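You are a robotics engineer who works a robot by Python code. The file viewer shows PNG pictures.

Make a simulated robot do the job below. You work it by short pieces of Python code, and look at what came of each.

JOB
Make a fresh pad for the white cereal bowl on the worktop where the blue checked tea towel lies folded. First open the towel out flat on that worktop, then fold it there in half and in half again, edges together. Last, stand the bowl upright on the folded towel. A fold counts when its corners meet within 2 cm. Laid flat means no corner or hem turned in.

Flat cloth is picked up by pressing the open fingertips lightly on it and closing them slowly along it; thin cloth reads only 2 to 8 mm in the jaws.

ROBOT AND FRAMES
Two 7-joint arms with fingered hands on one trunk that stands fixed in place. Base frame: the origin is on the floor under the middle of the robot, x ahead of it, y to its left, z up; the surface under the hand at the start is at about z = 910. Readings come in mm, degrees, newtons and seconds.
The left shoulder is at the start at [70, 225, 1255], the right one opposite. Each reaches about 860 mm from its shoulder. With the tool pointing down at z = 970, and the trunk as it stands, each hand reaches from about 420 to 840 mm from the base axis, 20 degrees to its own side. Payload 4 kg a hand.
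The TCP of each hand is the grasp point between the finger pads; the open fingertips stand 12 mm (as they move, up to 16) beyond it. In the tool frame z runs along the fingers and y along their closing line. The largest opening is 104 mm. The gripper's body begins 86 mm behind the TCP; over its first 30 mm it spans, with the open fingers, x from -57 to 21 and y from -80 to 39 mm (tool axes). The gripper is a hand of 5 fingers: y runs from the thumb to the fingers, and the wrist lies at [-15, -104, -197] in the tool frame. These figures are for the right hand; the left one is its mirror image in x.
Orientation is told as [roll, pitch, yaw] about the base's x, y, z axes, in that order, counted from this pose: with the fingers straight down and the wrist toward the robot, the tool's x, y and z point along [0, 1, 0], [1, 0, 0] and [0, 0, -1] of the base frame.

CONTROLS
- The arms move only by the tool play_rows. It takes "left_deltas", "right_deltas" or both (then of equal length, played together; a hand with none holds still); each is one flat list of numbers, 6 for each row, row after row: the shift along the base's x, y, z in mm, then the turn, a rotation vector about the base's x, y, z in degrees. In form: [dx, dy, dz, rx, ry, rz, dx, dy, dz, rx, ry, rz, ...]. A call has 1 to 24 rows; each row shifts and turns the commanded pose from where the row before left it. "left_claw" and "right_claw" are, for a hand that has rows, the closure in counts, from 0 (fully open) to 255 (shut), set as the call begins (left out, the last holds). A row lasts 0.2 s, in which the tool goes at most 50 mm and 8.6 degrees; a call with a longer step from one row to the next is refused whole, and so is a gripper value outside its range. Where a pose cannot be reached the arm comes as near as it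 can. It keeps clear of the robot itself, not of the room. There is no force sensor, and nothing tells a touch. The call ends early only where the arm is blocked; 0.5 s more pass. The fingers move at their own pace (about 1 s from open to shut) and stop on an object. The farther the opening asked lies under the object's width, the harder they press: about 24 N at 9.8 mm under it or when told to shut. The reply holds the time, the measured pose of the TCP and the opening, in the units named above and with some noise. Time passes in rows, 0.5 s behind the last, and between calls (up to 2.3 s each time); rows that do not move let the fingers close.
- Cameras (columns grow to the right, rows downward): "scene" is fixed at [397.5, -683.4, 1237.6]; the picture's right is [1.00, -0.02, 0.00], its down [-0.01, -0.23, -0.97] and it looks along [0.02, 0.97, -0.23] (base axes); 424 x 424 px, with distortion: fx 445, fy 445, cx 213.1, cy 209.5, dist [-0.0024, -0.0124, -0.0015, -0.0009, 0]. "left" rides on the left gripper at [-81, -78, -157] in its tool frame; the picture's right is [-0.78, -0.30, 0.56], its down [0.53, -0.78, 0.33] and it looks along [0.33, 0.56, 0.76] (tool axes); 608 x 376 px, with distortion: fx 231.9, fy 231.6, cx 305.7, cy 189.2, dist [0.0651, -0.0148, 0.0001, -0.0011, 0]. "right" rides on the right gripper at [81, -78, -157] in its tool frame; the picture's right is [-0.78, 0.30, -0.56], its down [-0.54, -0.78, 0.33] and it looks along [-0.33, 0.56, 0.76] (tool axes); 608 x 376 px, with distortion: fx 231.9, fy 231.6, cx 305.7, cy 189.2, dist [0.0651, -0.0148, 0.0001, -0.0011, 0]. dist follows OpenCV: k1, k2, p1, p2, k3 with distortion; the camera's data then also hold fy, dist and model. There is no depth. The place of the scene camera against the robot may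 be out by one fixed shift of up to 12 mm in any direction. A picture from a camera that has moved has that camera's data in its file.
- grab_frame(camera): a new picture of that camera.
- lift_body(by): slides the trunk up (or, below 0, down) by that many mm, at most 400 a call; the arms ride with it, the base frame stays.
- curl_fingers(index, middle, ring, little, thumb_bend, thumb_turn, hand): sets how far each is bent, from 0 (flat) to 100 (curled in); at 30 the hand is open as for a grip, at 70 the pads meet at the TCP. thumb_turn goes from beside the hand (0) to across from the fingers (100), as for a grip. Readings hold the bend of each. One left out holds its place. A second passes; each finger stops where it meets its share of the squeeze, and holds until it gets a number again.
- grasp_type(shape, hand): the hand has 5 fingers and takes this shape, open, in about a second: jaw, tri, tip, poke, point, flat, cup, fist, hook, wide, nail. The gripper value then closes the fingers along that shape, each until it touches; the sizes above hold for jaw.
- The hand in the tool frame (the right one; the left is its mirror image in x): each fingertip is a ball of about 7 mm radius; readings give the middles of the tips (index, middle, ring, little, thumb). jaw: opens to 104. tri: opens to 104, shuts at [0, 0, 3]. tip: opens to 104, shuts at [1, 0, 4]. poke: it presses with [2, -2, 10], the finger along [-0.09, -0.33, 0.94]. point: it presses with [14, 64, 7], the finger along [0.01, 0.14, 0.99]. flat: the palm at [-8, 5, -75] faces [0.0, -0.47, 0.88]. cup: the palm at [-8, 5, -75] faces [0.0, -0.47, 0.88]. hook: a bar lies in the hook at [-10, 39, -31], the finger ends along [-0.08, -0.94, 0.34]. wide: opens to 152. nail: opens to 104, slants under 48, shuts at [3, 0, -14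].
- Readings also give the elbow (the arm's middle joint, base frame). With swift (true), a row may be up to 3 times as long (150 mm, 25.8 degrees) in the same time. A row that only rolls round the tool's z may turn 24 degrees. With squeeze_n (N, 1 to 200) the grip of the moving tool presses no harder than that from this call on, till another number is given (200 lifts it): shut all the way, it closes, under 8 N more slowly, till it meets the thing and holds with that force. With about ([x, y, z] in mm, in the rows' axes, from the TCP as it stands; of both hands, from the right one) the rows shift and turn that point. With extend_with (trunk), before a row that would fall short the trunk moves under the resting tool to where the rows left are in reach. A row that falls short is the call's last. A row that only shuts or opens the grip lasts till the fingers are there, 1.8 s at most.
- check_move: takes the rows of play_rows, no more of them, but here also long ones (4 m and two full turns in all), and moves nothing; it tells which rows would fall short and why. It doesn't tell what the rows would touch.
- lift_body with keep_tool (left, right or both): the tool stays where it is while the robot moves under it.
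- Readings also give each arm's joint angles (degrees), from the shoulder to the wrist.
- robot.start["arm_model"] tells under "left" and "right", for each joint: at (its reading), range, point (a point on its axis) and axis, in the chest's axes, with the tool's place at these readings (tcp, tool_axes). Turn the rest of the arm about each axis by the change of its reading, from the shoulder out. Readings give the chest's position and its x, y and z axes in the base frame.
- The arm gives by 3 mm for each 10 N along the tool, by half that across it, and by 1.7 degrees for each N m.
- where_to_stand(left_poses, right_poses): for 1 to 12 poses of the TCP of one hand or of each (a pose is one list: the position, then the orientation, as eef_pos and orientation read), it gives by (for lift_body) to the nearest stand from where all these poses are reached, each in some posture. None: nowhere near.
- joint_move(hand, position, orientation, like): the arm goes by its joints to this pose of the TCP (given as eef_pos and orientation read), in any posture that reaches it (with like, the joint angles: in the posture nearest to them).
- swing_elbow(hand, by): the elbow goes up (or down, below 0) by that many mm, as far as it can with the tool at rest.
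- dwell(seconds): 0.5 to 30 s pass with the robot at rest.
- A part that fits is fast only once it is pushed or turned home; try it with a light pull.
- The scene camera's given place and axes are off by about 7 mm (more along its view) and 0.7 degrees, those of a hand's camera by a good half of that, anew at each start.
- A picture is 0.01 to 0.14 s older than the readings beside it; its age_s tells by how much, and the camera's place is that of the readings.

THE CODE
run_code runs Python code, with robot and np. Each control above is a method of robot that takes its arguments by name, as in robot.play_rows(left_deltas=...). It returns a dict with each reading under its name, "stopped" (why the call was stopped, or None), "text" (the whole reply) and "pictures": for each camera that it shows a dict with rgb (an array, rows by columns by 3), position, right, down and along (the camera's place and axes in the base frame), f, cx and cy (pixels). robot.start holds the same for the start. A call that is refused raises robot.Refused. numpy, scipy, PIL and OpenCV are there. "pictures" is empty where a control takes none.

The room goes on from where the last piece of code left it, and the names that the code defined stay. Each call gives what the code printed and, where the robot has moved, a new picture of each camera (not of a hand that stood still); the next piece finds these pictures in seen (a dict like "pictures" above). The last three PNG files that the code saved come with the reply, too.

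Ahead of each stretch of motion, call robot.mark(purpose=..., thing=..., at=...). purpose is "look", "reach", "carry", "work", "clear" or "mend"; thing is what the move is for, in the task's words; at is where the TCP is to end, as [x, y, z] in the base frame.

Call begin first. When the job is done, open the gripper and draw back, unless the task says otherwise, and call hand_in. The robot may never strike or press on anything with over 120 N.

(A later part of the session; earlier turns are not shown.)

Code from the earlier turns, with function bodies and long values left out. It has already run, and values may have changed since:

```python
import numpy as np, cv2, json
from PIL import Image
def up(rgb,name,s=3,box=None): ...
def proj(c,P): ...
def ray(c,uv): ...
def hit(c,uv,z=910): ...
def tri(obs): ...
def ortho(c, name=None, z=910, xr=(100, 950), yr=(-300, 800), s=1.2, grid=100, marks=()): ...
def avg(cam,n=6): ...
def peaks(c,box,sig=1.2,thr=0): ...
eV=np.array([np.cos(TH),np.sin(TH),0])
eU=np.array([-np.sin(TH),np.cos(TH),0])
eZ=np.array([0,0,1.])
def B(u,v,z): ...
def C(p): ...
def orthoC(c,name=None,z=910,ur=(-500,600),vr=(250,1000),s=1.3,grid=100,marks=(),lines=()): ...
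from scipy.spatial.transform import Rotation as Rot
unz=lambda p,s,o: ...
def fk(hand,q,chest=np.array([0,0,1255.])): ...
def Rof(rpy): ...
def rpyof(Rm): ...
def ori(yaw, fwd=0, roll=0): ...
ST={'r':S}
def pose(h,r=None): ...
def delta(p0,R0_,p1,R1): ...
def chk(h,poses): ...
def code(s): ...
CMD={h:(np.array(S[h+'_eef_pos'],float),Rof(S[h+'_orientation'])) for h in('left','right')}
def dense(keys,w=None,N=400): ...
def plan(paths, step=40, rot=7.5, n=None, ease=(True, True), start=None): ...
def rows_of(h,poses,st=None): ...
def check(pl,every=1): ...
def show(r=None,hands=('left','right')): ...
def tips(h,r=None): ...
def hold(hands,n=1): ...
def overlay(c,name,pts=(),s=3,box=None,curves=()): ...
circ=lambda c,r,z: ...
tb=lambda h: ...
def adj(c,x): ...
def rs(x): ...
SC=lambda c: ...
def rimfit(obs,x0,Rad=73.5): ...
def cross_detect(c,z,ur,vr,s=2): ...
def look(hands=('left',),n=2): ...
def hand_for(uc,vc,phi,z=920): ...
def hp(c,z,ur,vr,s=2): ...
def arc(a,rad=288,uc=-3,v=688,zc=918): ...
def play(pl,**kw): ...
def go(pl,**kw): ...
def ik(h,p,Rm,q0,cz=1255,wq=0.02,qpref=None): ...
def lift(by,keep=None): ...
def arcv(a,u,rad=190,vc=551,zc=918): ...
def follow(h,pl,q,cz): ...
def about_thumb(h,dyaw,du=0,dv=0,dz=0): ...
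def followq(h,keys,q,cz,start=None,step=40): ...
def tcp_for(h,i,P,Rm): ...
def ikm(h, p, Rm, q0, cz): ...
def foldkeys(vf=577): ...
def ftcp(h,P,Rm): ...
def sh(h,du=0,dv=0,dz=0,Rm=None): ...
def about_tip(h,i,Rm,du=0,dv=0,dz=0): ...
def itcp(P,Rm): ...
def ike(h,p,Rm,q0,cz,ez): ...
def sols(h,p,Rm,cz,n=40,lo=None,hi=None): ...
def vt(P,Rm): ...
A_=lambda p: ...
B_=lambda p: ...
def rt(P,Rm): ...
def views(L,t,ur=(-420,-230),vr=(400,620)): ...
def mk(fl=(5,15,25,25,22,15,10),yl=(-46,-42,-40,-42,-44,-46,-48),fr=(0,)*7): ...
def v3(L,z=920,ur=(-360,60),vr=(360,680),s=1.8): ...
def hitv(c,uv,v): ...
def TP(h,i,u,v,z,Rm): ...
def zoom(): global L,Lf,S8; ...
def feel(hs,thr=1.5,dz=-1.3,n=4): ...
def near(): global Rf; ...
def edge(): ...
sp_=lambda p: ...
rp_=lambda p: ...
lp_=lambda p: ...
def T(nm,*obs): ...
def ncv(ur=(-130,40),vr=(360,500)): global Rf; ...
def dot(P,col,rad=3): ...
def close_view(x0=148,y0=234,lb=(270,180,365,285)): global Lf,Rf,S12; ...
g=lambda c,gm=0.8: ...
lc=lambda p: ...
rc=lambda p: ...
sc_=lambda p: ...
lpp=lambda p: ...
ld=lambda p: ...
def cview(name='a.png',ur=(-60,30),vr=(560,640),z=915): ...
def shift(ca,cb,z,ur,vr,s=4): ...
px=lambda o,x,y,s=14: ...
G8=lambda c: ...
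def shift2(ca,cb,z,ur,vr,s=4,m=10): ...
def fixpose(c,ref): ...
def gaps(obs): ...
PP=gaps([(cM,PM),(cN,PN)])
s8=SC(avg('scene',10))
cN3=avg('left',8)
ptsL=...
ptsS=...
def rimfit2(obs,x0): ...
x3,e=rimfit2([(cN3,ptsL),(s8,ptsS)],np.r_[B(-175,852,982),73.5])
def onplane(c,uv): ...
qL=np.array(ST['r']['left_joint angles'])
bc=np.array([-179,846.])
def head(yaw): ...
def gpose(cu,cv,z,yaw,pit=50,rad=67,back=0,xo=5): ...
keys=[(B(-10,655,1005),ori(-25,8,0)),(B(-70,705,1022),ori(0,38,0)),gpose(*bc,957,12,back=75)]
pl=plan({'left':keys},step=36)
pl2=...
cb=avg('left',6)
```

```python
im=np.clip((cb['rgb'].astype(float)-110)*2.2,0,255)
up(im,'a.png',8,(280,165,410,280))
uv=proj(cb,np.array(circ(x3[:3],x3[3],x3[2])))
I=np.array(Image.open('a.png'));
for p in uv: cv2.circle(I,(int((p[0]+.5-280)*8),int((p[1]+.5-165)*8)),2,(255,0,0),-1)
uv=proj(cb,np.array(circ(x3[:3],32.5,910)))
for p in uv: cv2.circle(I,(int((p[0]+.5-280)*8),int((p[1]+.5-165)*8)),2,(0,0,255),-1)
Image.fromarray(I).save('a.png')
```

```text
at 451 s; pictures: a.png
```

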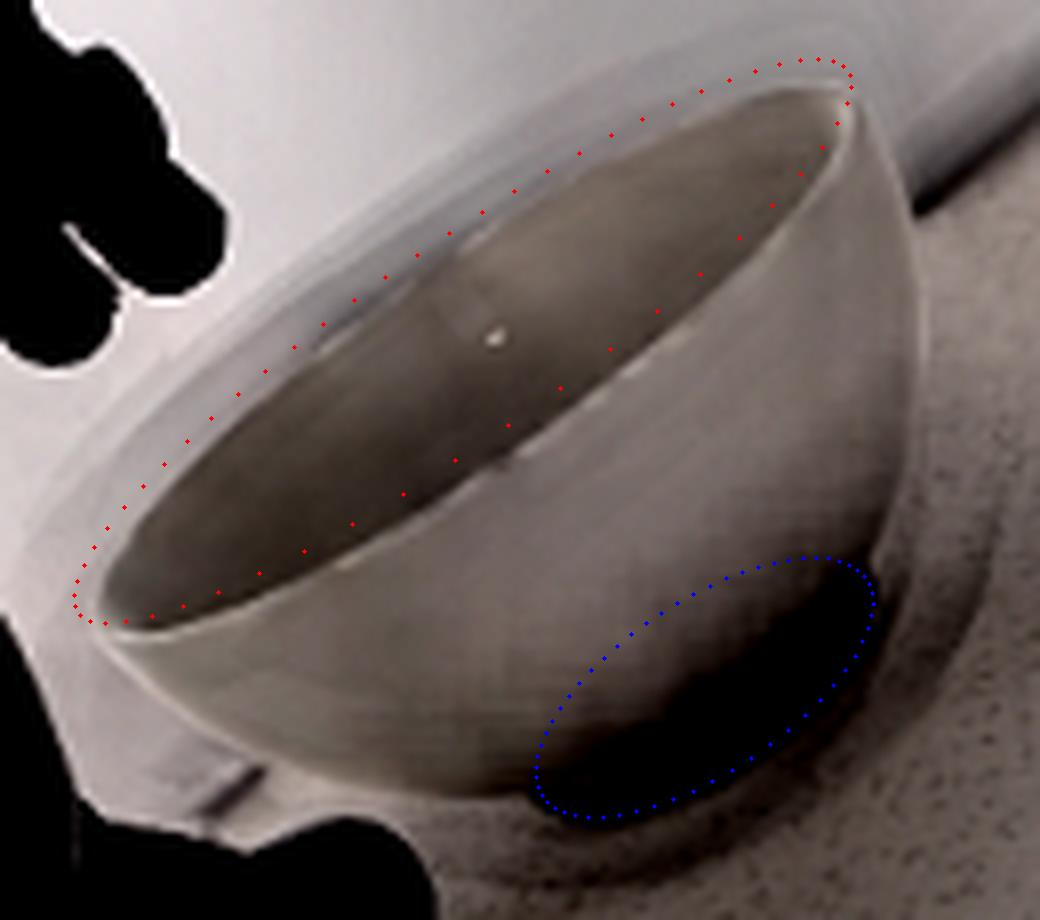

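```python
ptsB=[px((280,165),x,y,8) for x,y in [(92,615),(105,638),(160,642),(250,615),(350,566),(460,497),(600,405),(700,322),(790,235),(845,155),(857,105),(835,82),(780,84),(700,112),(600,160),(480,232),(325,345),(220,430),(135,520)]]
x4,e=rimfit2([(cN3,ptsL),(cb,ptsB)],x3);print(C(x4[:3]).round(1),x4[3],e)
x5,e=rimfit2([(cN3,ptsL),(cb,ptsB),(s8,ptsS)],x3);print(C(x5[:3]).round(1),x5[3],e)
x6,e=rimfit([(cb,ptsB)],np.r_[x4[:3],0,0],Rad=75);print(C(x6[:3]).round(1),x6[3:],e)
```

```text
[-186.2  854.9  979.2] 78.15959686600179 1.3075839389641344
[-183.9  851.5  980.6] 77.37311028213638 1.3705672648040075
[-180.5  847.5  980.1] [-0.01 -0.01] 0.21736088520847907
at 451 s; pictures: none, as the robot has not moved
```

```python
bc=np.array([-180,846.])
gp=gpose(*bc,956.5,12,rad=67);gp=(gp[0]-1.5*eV,gp[1])
robot.mark(purpose='reach',thing='white cereal bowl',at=list(np.round(gp[0],1)))
go(plan({'left':[gp]},step=24))
show(hands=['left']);print(tips('left').round(1))
cb1=avg('left',3);up(g(cb1),'a.png',3,(200,110,450,330))
```

```text
t 452.2 stopped None chest [-0.3, 0.7, 1407.1]
left uvz [-148.6  788.4  955.2] rpy [0.0, -49.8, 11.7] err(uvz) [-0.9  2.8 -1.3] open 58.6 bend [48.0, 47.0, 47.0, 47.0, 47.0, 100.0] 
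   q [15.0, 26.5, -8.9, 54.9, 39.9, 17.2, -9.6] elbow uvz [ 143.  379. 1127.]
[[-167.8  807.6  980.4]
 [-154.2  816.6  979.9]
 [-138.2  824.9  983.9]
 [-121.9  825.7  992.4]
 [-136.4  771.1  925.1]]
at 453 s; pictures: scene, left, a.png
```

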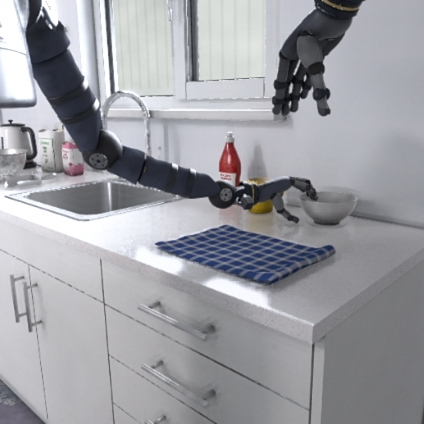

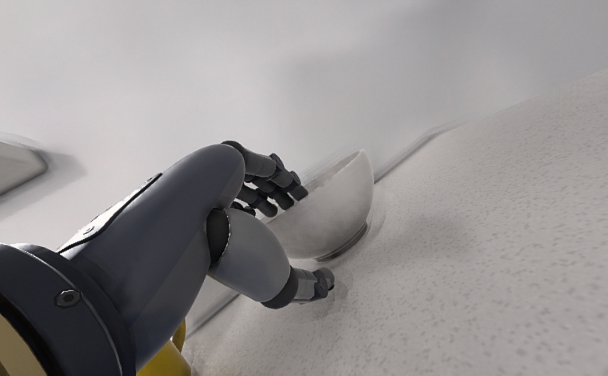

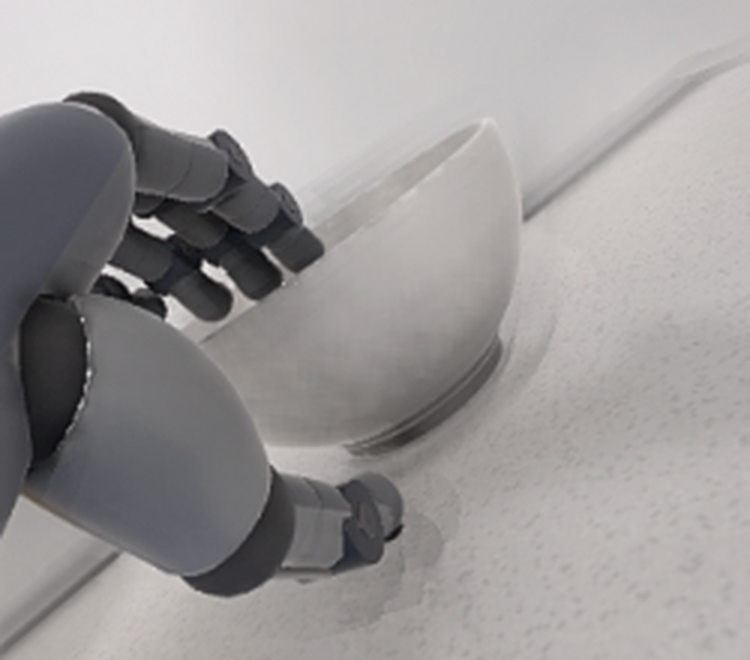

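```python
play(hold(['left'],1),left_claw=255)
show(hands=['left']);print(tips('left').round(1),ST['r']['left_fingertips'])
cb2=avg('left',3);up(g(cb2),'a.png',3,(200,110,450,330))
s10=SC(avg('scene',6));up(g(s10),'b.png',9,(250,160,375,245))
```

```text
t 457.9 stopped None chest [0.1, 1.2, 1407.1]
left uvz [-148.4  788.8  954.4] rpy [0.0, -49.4, 11.7] err(uvz) [-0.7  3.2 -2.1] open 1.8 bend [70.0, 70.0, 66.0, 58.0, 69.0, 100.0] 
   q [15.0, 26.5, -8.8, 55.0, 40.0, 16.5, -9.7] elbow uvz [ 143.  379. 1127.]
[[-159.4  791.3  958.7]
 [-143.5  799.5  956.3]
 [-130.7  809.9  964.2]
 [-117.4  817.6  981.3]
 [-147.9  786.2  946.8]] [[-7.8, 8.6, 3.4], [10.0, 5.5, 3.5], [26.4, 12.6, -0.3], [41.8, 25.0, -12.1], [-1.0, -7.4, 3.1]]
at 459 s; pictures: scene, left, a.png, b.png
```

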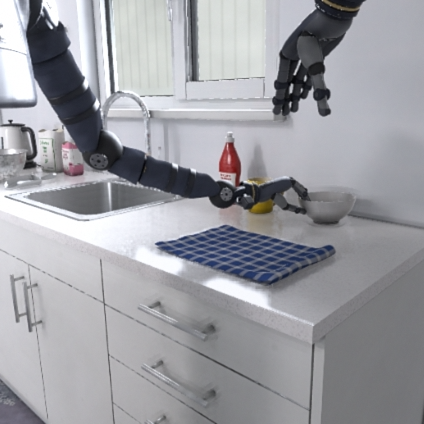

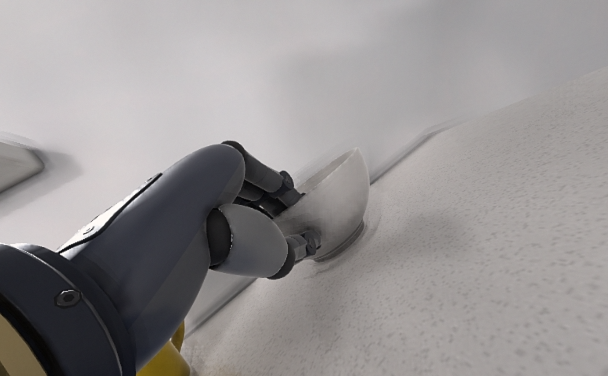

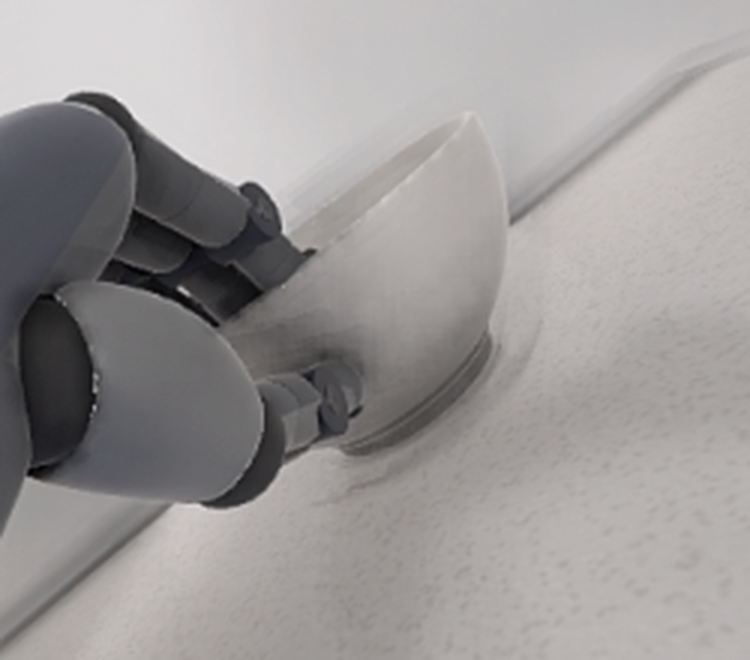

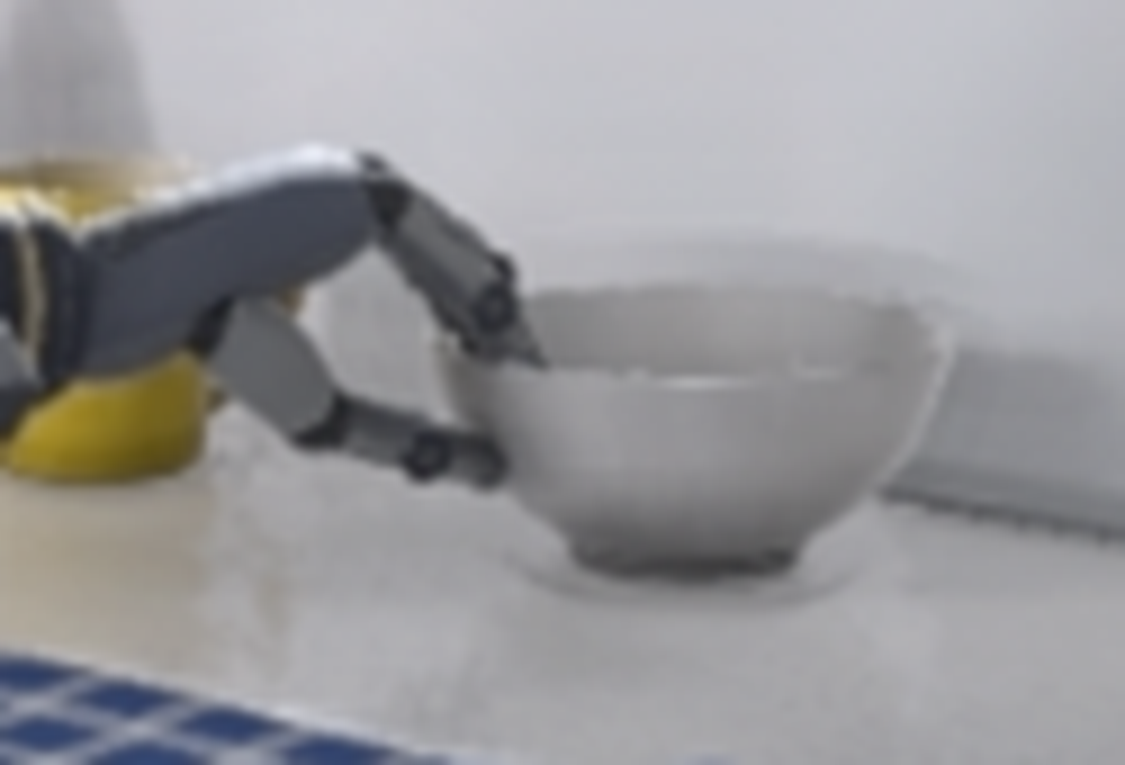

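```python
robot.mark(purpose='carry',thing='white cereal bowl',at=list(np.round(gpose(-163,510,964,-45)[0],1)))
go(plan({'left':[sh('left',2,-4,27)]},step=12))
show(hands=['left']);print(tips('left').round(1),ST['r']['left_fingertips'])
cb3=avg('left',3)
Image.fromarray(np.hstack([np.array(Image.fromarray(G8(c)).crop((250,130,400,280)).resize((750,750),Image.LANCZOS)) for c in (cb2,cb3)])).save('a.png')
s11=SC(avg('scene',6));up(g(s11),'b.png',9,(250,160,375,245))
```

```text
t 460.6 stopped None chest [0.3, 0.3, 1407.2]
left uvz [-147.1  783.8  981.7] rpy [0.2, -49.9, 11.6] err(uvz) [-1.4  2.2 -1.8] open 1.2 bend [70.0, 70.0, 67.0, 60.0, 69.0, 100.0] 
   q [11.2, 25.1, -2.1, 64.1, 40.2, 10.4, -14.3] elbow uvz [ 153.  362. 1118.]
[[-158.1  786.4  986.1]
 [-142.2  794.3  982.8]
 [-128.4  805.2  990.4]
 [-115.7  810.6 1006.9]
 [-147.2  780.1  973.7]] [[-7.8, 8.6, 3.4], [9.9, 4.7, 3.9], [27.4, 11.5, 0.2], [41.0, 22.5, -12.2], [-2.1, -8.1, 2.8]]
at 462 s; pictures: scene, left, a.png, b.png
```

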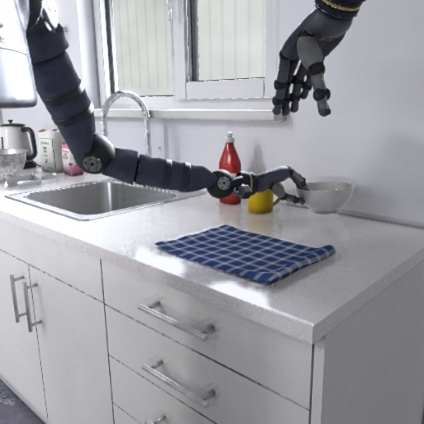

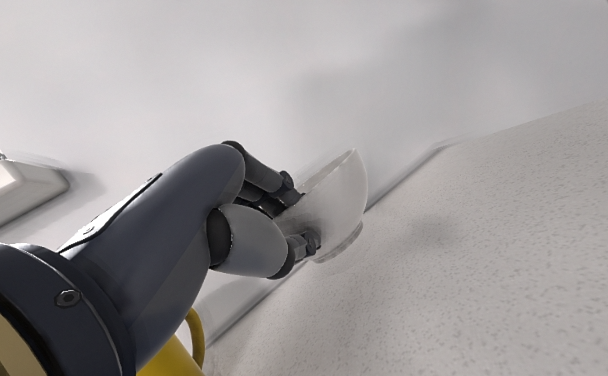

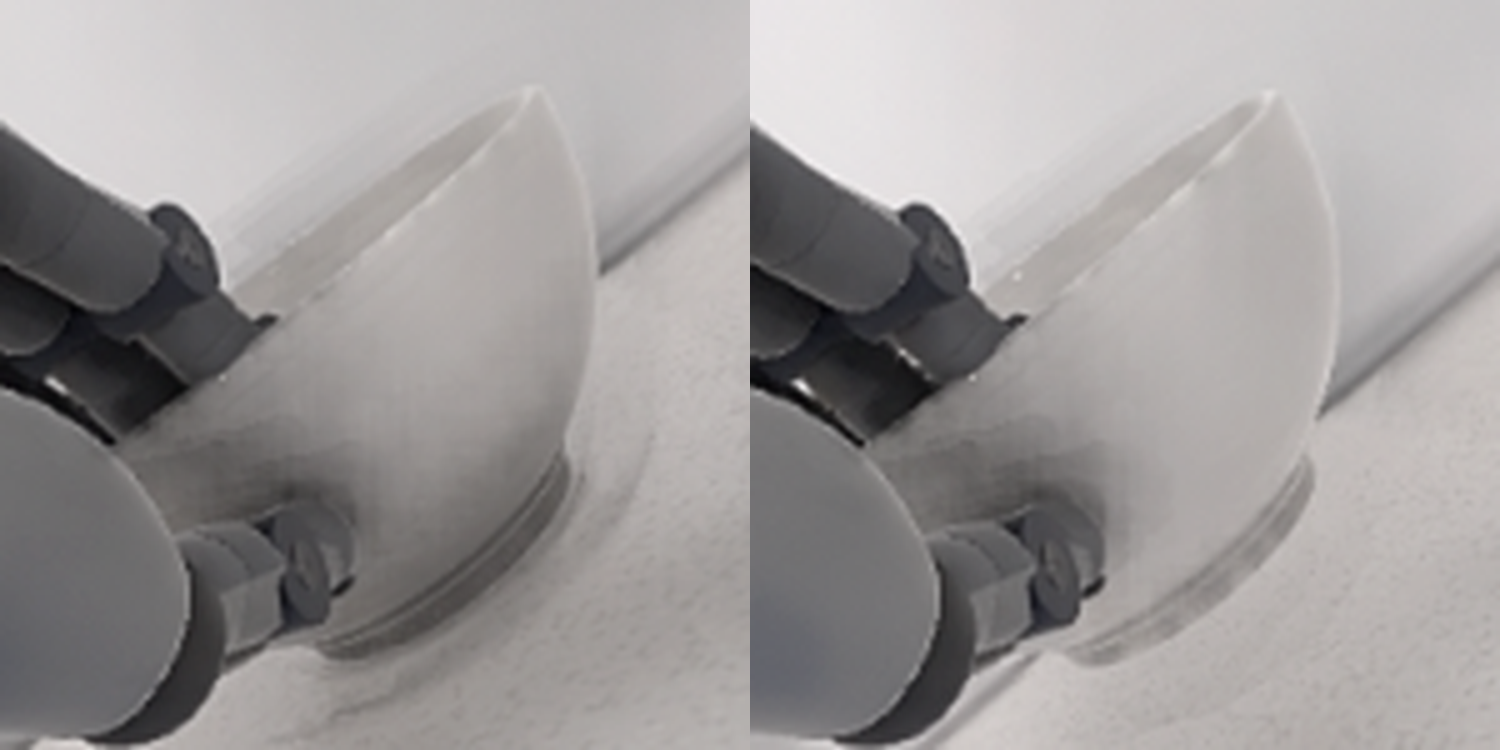

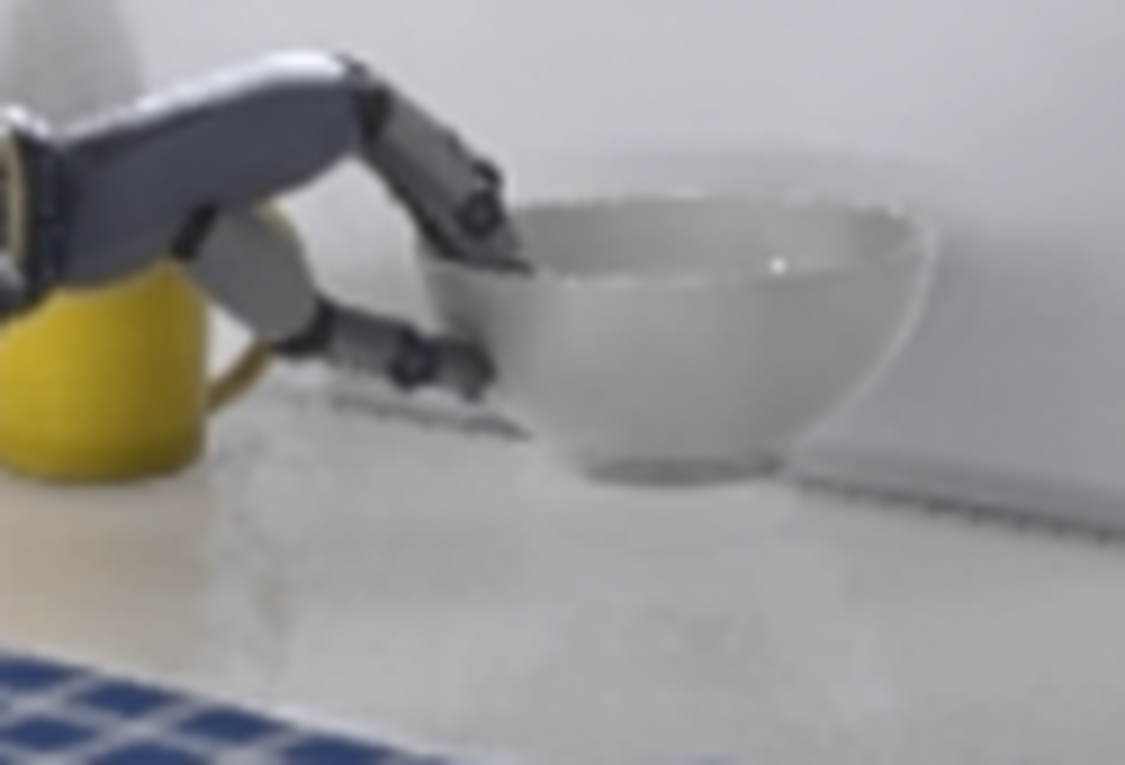

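```python
keys=[gpose(-176,790,998,4),gpose(-170,670,1004,-18),gpose(-164,540,998,-41),gpose(-163,507,980,-45)]
pl=plan({'left':keys},step=26,rot=4.5);print(len(pl['left']))
go(pl)
show(hands=['left']);print(tips('left').round(1),ST['r']['left_fingertips'])
cb4=avg('left',3);up(g(cb4),'a.png',2)
s12=SC(avg('scene',6));up(g(s12),'b.png',5,(130,160,370,300))
cr9=avg('right',5);orthoC(cr9,'c.png',z=918,ur=(-360,50),vr=(360,660),s=2.5,grid=50)
```

```text
16
t 468.6 stopped None chest [-0.0, 0.2, 1407.2]
left uvz [-95.3 503.9 977.4] rpy [0.0, -50.2, -45.1] err(uvz) [ 0.7  1.9 -2.6] open 1.1 bend [69.0, 70.0, 68.0, 61.0, 69.0, 100.0] 
   q [-4.7, 63.3, -42.8, 86.7, 20.4, 46.1, 24.6] elbow uvz [ 313.  414. 1246.]
[[-104.2  499.5  982.3]
 [-101.6  514.1  978.3]
 [-101.9  530.9  984.8]
 [ -98.5  547.1 1001.5]
 [ -92.   503.9  970.8]] [[-4.4, 9.5, 3.7], [10.2, 4.7, 4.3], [27.0, 9.9, 0.3], [43.2, 20.5, -13.1], [0.0, -7.2, 1.7]]
at 471 s; pictures: scene, left, a.png, b.png, c.png
```

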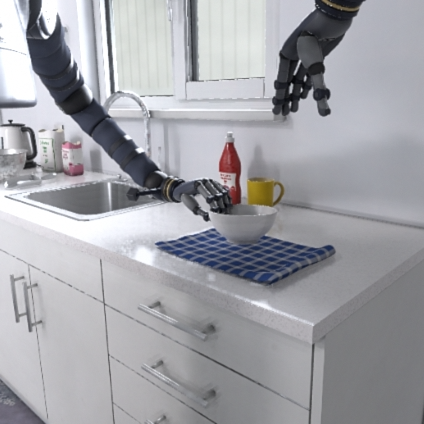

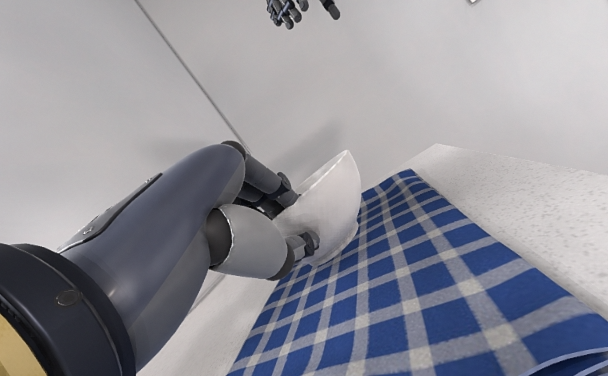

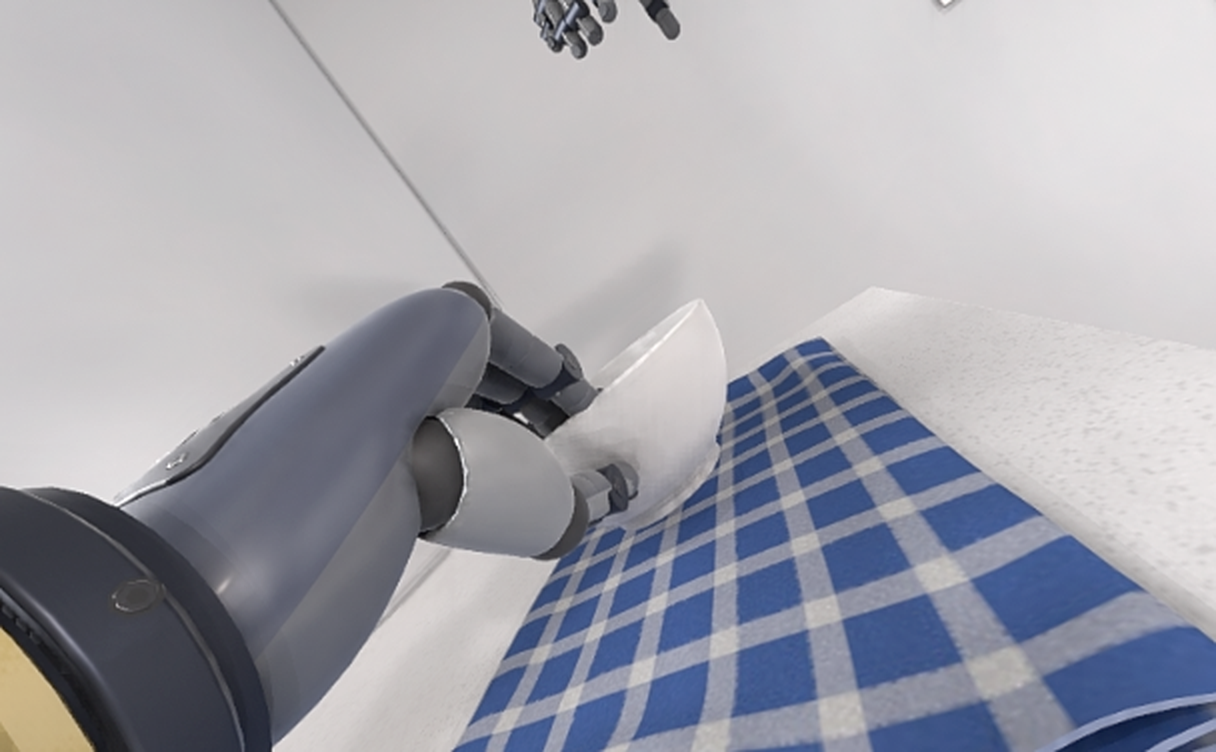

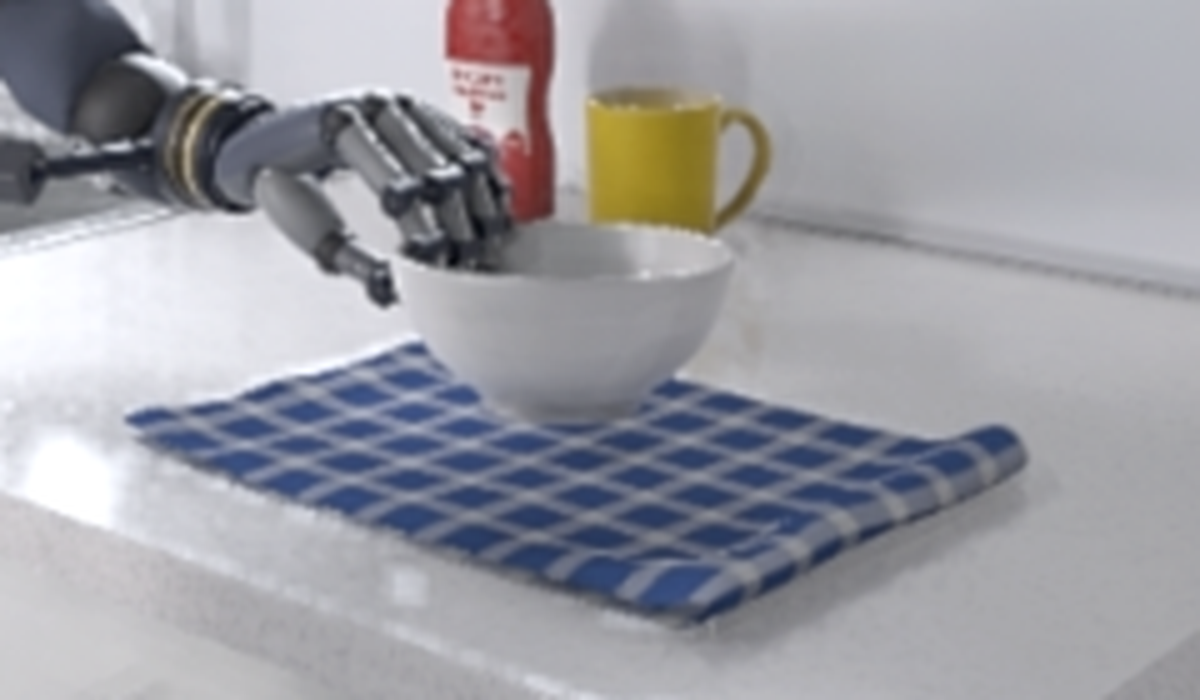

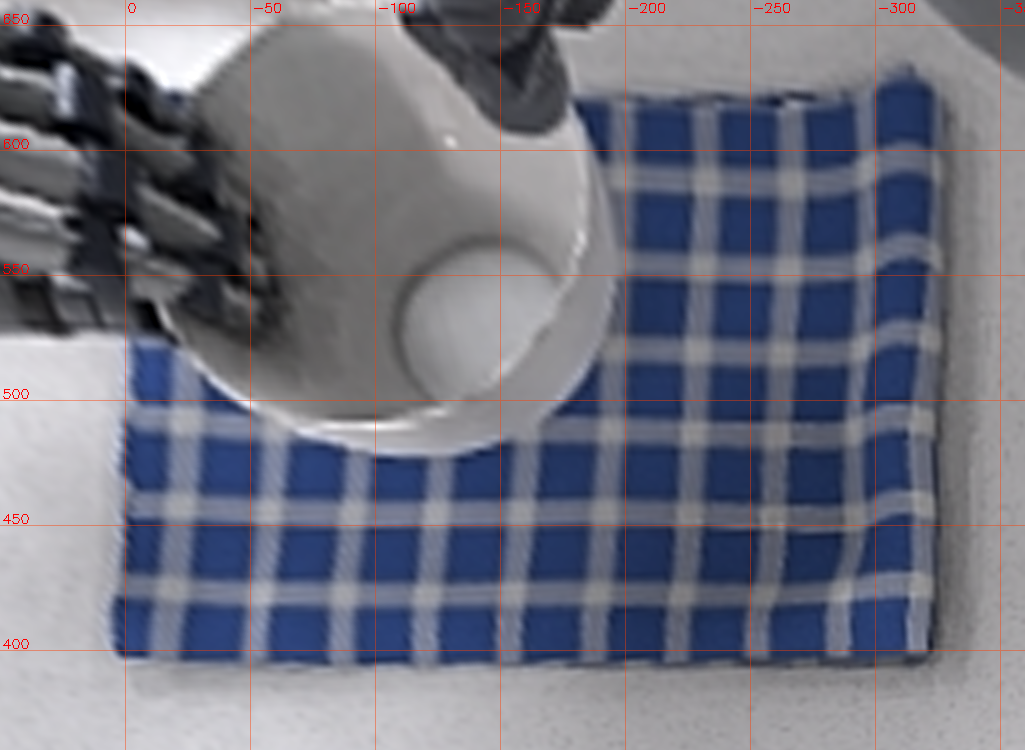

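```python
Hs=lambda x,y:px((130,160),x,y,5)
ptsS2=[Hs(*p) for p in [(394,252),(420,268),(480,277),(560,281),(640,279),(700,273),(734,258),(715,240),(660,229),(590,224),(530,224)]]
o2b=lambda x,y:proj(cr9,B(50-x/2.5,660-y/2.5,918))
ptsR2=[o2b(*p) for p in [(160,312),(200,365),(260,408),(340,428),(420,420),(490,385),(550,320),(582,245),(588,180),(200,90),(245,42),(300,12)]]
x7,e=rimfit([(s12,ptsS2),(cr9,ptsR2)],np.r_[B(-163,510,1002),0,0],Rad=75);print(C(x7[:3]).round(1),C(np.r_[x7[3:],1]).round(3),e)
x8,e=rimfit([(s12,ptsS2)],np.r_[B(-163,510,1002),0,0],Rad=75);print(C(x8[:3]).round(1),C(np.r_[x8[3:],1]).round(3),e)
x9,e=rimfit([(s8,ptsS)],np.r_[B(-180,846,982),0,0],Rad=75);print('standing',C(x9[:3]).round(1),C(np.r_[x9[3:],1]).round(3),e)
Image.fromarray(np.hstack([np.array(Image.fromarray(G8(c)).crop((250,130,400,280)).resize((750,750),Image.LANCZOS)) for c in (cb2,cb4)])).save('a.png')
```

```text
[-159.1  518.9 1005.7] [0.05 0.06 1.  ] 0.4836948109494102
[-142.3  540.6  999.8] [0.03 0.05 1.  ] 0.12002722717337658
standing [-183.   841.9  985.6] [-0.01 -0.03  1.  ] 0.12974659130588903
at 471 s; pictures: a.png
```

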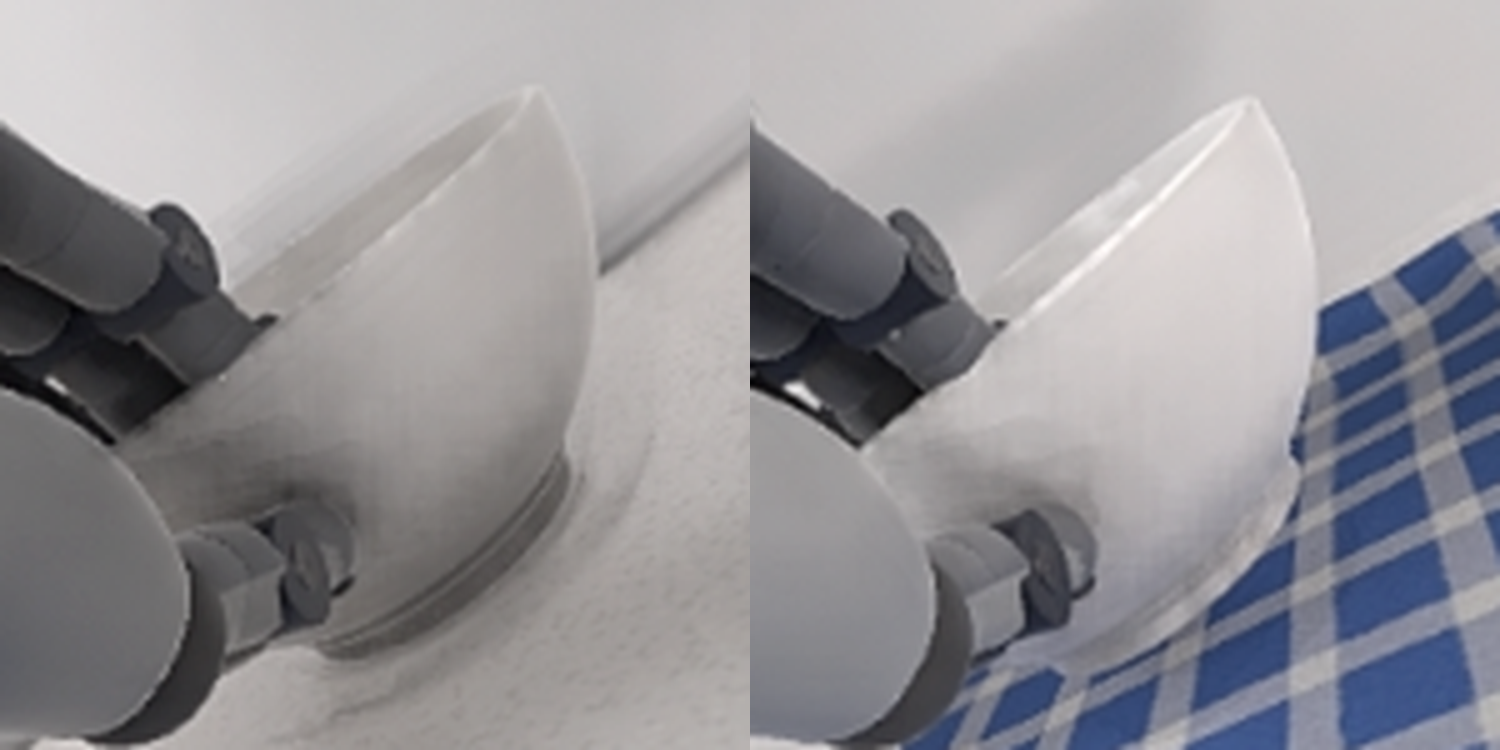

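```python
n=0.02*eU+0.055*eV+eZ;n/=np.linalg.norm(n)
dR=Rot.from_rotvec(np.cross(n,eZ)).as_matrix();f0=B(-162,515,933)
p0,Rm=CMD['left'];p1=f0+dR@(p0-f0)-3*eV;R1=dR@Rm
robot.mark(purpose='carry',thing='white cereal bowl',at=list(np.round(p1-16*eZ,1)))
pl=plan({'left':[(p1-7*eZ,R1)]},n=2);pl['left']+=[(p1-k*eZ,R1) for k in (11,14,16.5)]
go(pl)
show(hands=['left']);print(tips('left').round(1))
cb5=avg('left',2);up(g(cb5),'a.png',3,(230,110,500,340))
s13=SC(avg('scene',4));up(g(s13),'b.png',5,(130,160,370,300))
```

```text
t 472.5 stopped None chest [-0.0, 0.1, 1407.2]
left uvz [-97.4 499.4 963.1] rpy [4.7, -49.0, -48.6] err(uvz) [-0.4  3.  -0.9] open 1.2 bend [69.0, 71.0, 69.0, 63.0, 69.0, 100.0] 
   q [-4.8, 61.5, -42.9, 85.5, 19.0, 45.2, 21.5] elbow uvz [ 308.  408. 1237.]
[[-106.4  494.8  967.6]
 [-103.7  509.6  964.4]
 [-104.1  526.   971.8]
 [-100.5  540.6  988.1]
 [ -93.9  499.8  956.6]]
at 473 s; pictures: scene, left, a.png, b.png
```

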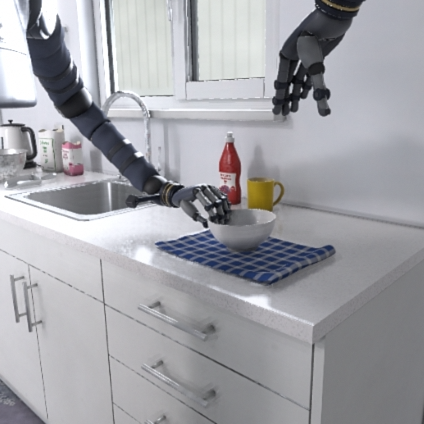

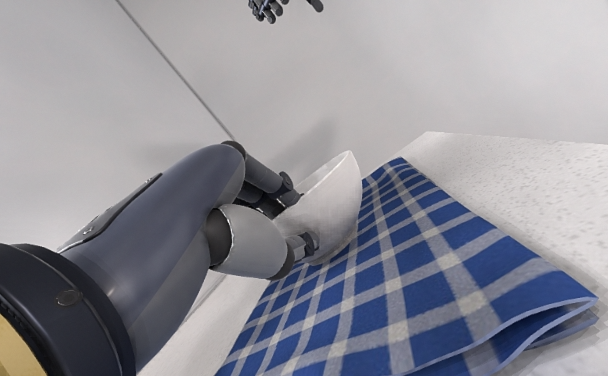

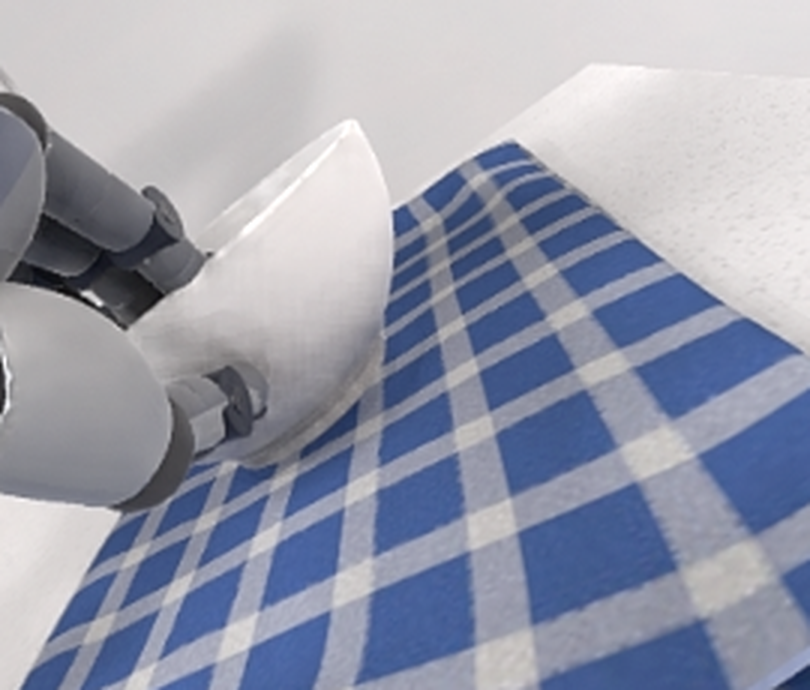

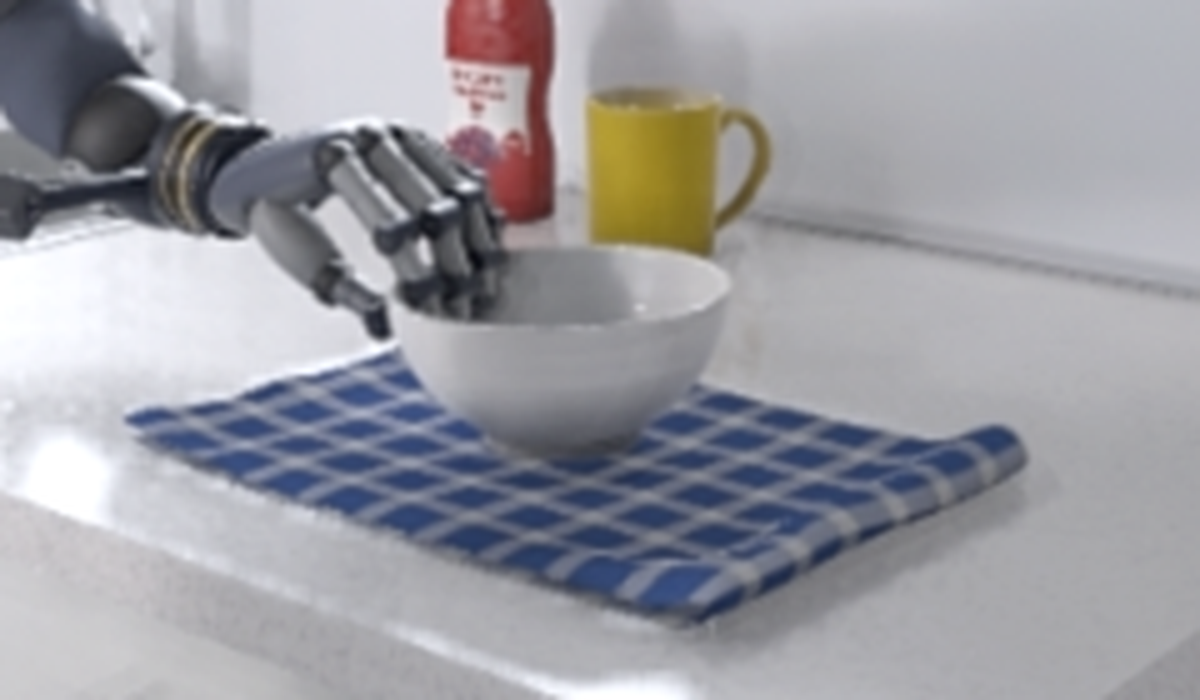

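```python
play(plan({'left':[sh('left',0,0,-1.8)]},n=1))
show(hands=['left'])
robot.mark(purpose='clear',thing='white cereal bowl',at=list(np.round(B(60,560,1040),1)))
play(hold(['left'],1),left_claw=130)
show(hands=['left']);print(tips('left').round(1))
cb6=avg('left',2);up(g(cb6),'a.png',3,(230,110,500,340))
s14=SC(avg('scene',4));up(g(s14),'b.png',5,(130,160,370,300))
```

```text
t 475.9 stopped None chest [-0.0, 0.2, 1407.2]
left uvz [-97.2 499.8 961.4] rpy [4.6, -48.9, -48.6] err(uvz) [-0.2  3.4 -0.8] open 0.3 bend [69.0, 71.0, 69.0, 62.0, 69.0, 100.0] 
   q [-4.9, 61.3, -42.9, 85.3, 18.9, 45.4, 21.4] elbow uvz [ 308.  408. 1237.]
t 477.4 stopped None chest [-0.2, -0.4, 1406.5]
left uvz [-97.8 499.9 961. ] rpy [4.7, -49.0, -48.6] err(uvz) [-0.8  3.4 -1.2] open 50.7 bend [51.0, 51.0, 50.0, 50.0, 50.0, 100.0] 
   q [-4.8, 61.2, -43.0, 85.3, 18.8, 45.3, 21.5] elbow uvz [ 310.  414. 1232.]
[[-121.6  491.6  982.9]
 [-122.1  509.2  983.3]
 [-118.9  526.7  986.8]
 [-111.6  540.6  997.2]
 [ -77.2  501.6  933.3]]
at 479 s; pictures: scene, left, a.png, b.png
```

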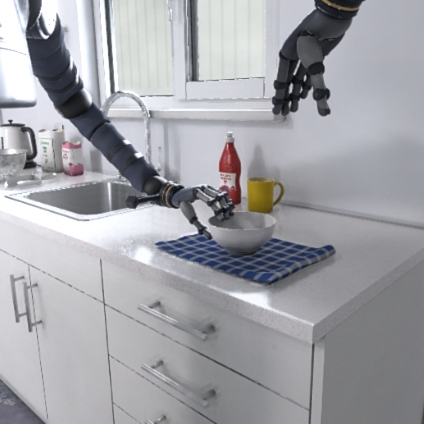

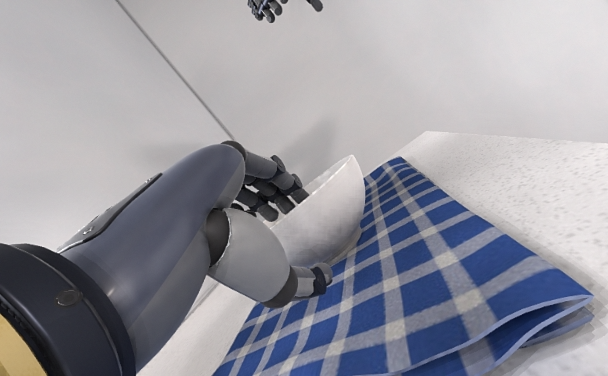

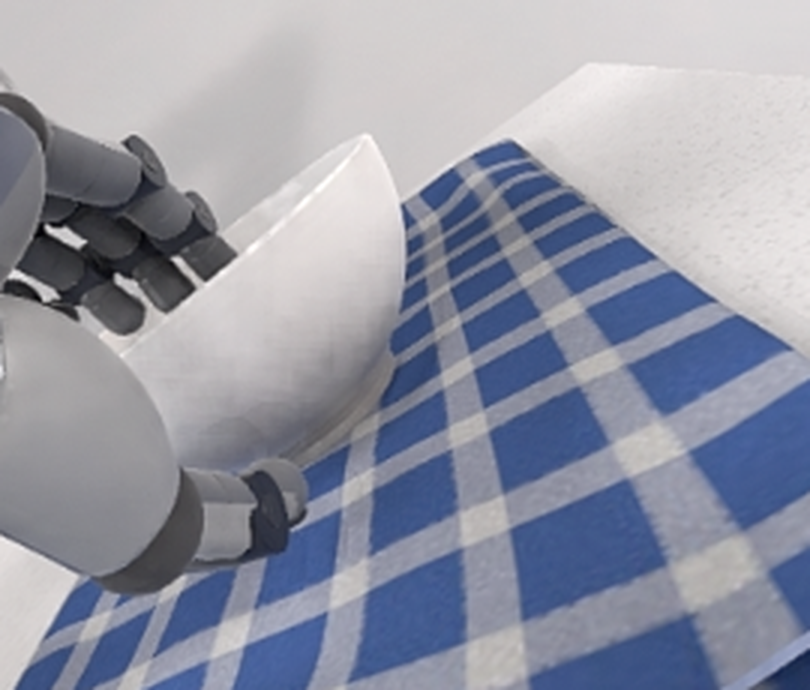

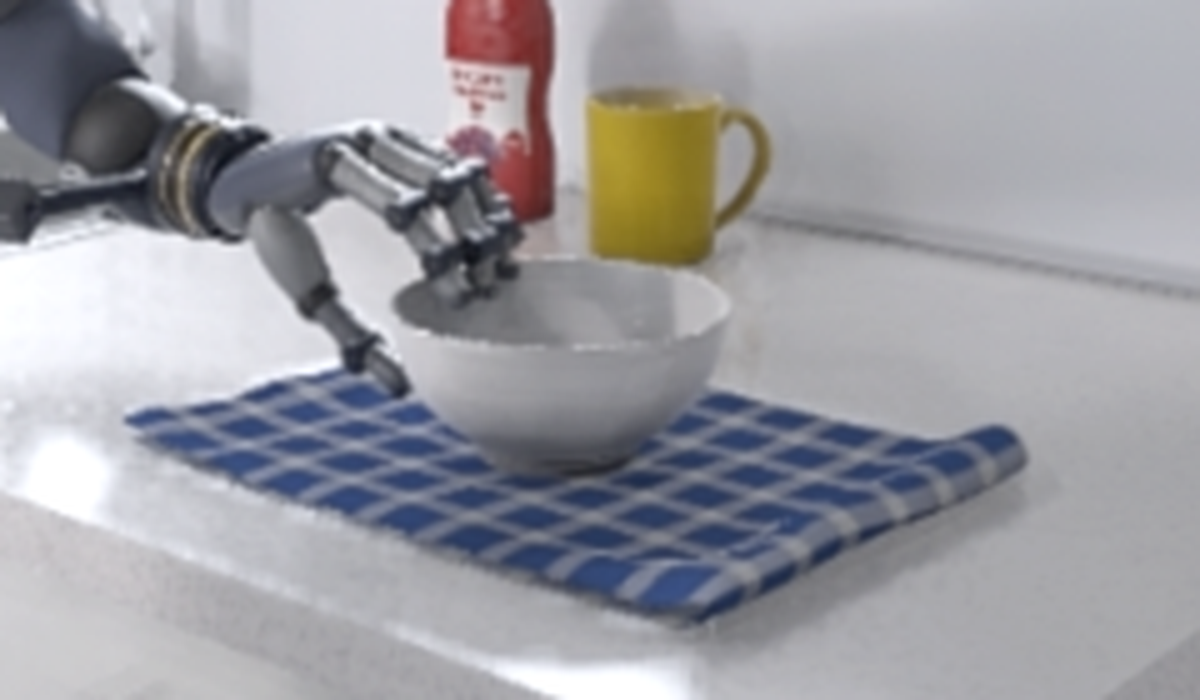

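```python
p0,Rm=CMD['left']
k1=(p0-45*Rm[:,2]+8*eZ,Rm)
go(plan({'left':[k1,(B(-22,535,1018),ori(-46,36,0)),(B(30,610,1005),ori(-45,12,0))]},step=30))
show(hands=['left'])
cF=avg('left',10)
q=proj(cF,B(-12,622,917));oF=(int(q[0])-24,int(q[1])-24);print(oF,C(np.array(cF['position'])))
up(g(cF),'a.png',20,(*oF,oF[0]+48,oF[1]+48))
I=np.array(Image.open('a.png'))
for k,P in PP.items():
    p=proj(cF,B(*P));xy=(int((p[0]+.5-oF[0])*20),int((p[1]+.5-oF[1])*20));cv2.circle(I,xy,5,(255,0,0),-1);cv2.putText(I,k,(xy[0]+8,xy[1]+20),0,.8,(255,0,0),2)
Image.fromarray(I).save('a.png')
up(g(cF),'b.png',2)
s15=SC(avg('scene',8));up(g(s15),'c.png',5,(130,160,370,300))
```

```text
t 482.8 stopped None chest [1.5, -0.3, 1407.9]
left uvz [  28.4  612.  1005.4] rpy [0.3, -12.1, -44.7] err(uvz) [-1.6  2.   0.4] open 50.7 bend [51.0, 51.0, 50.0, 50.0, 50.0, 100.0] 
   q [-1.2, 87.2, -39.4, 90.0, -18.3, 31.7, 76.0] elbow uvz [ 330.  450. 1380.]
(315, 211) [ 138.03  529.34 1141.5 ]
at 486 s; pictures: scene, left, a.png, b.png, c.png
```

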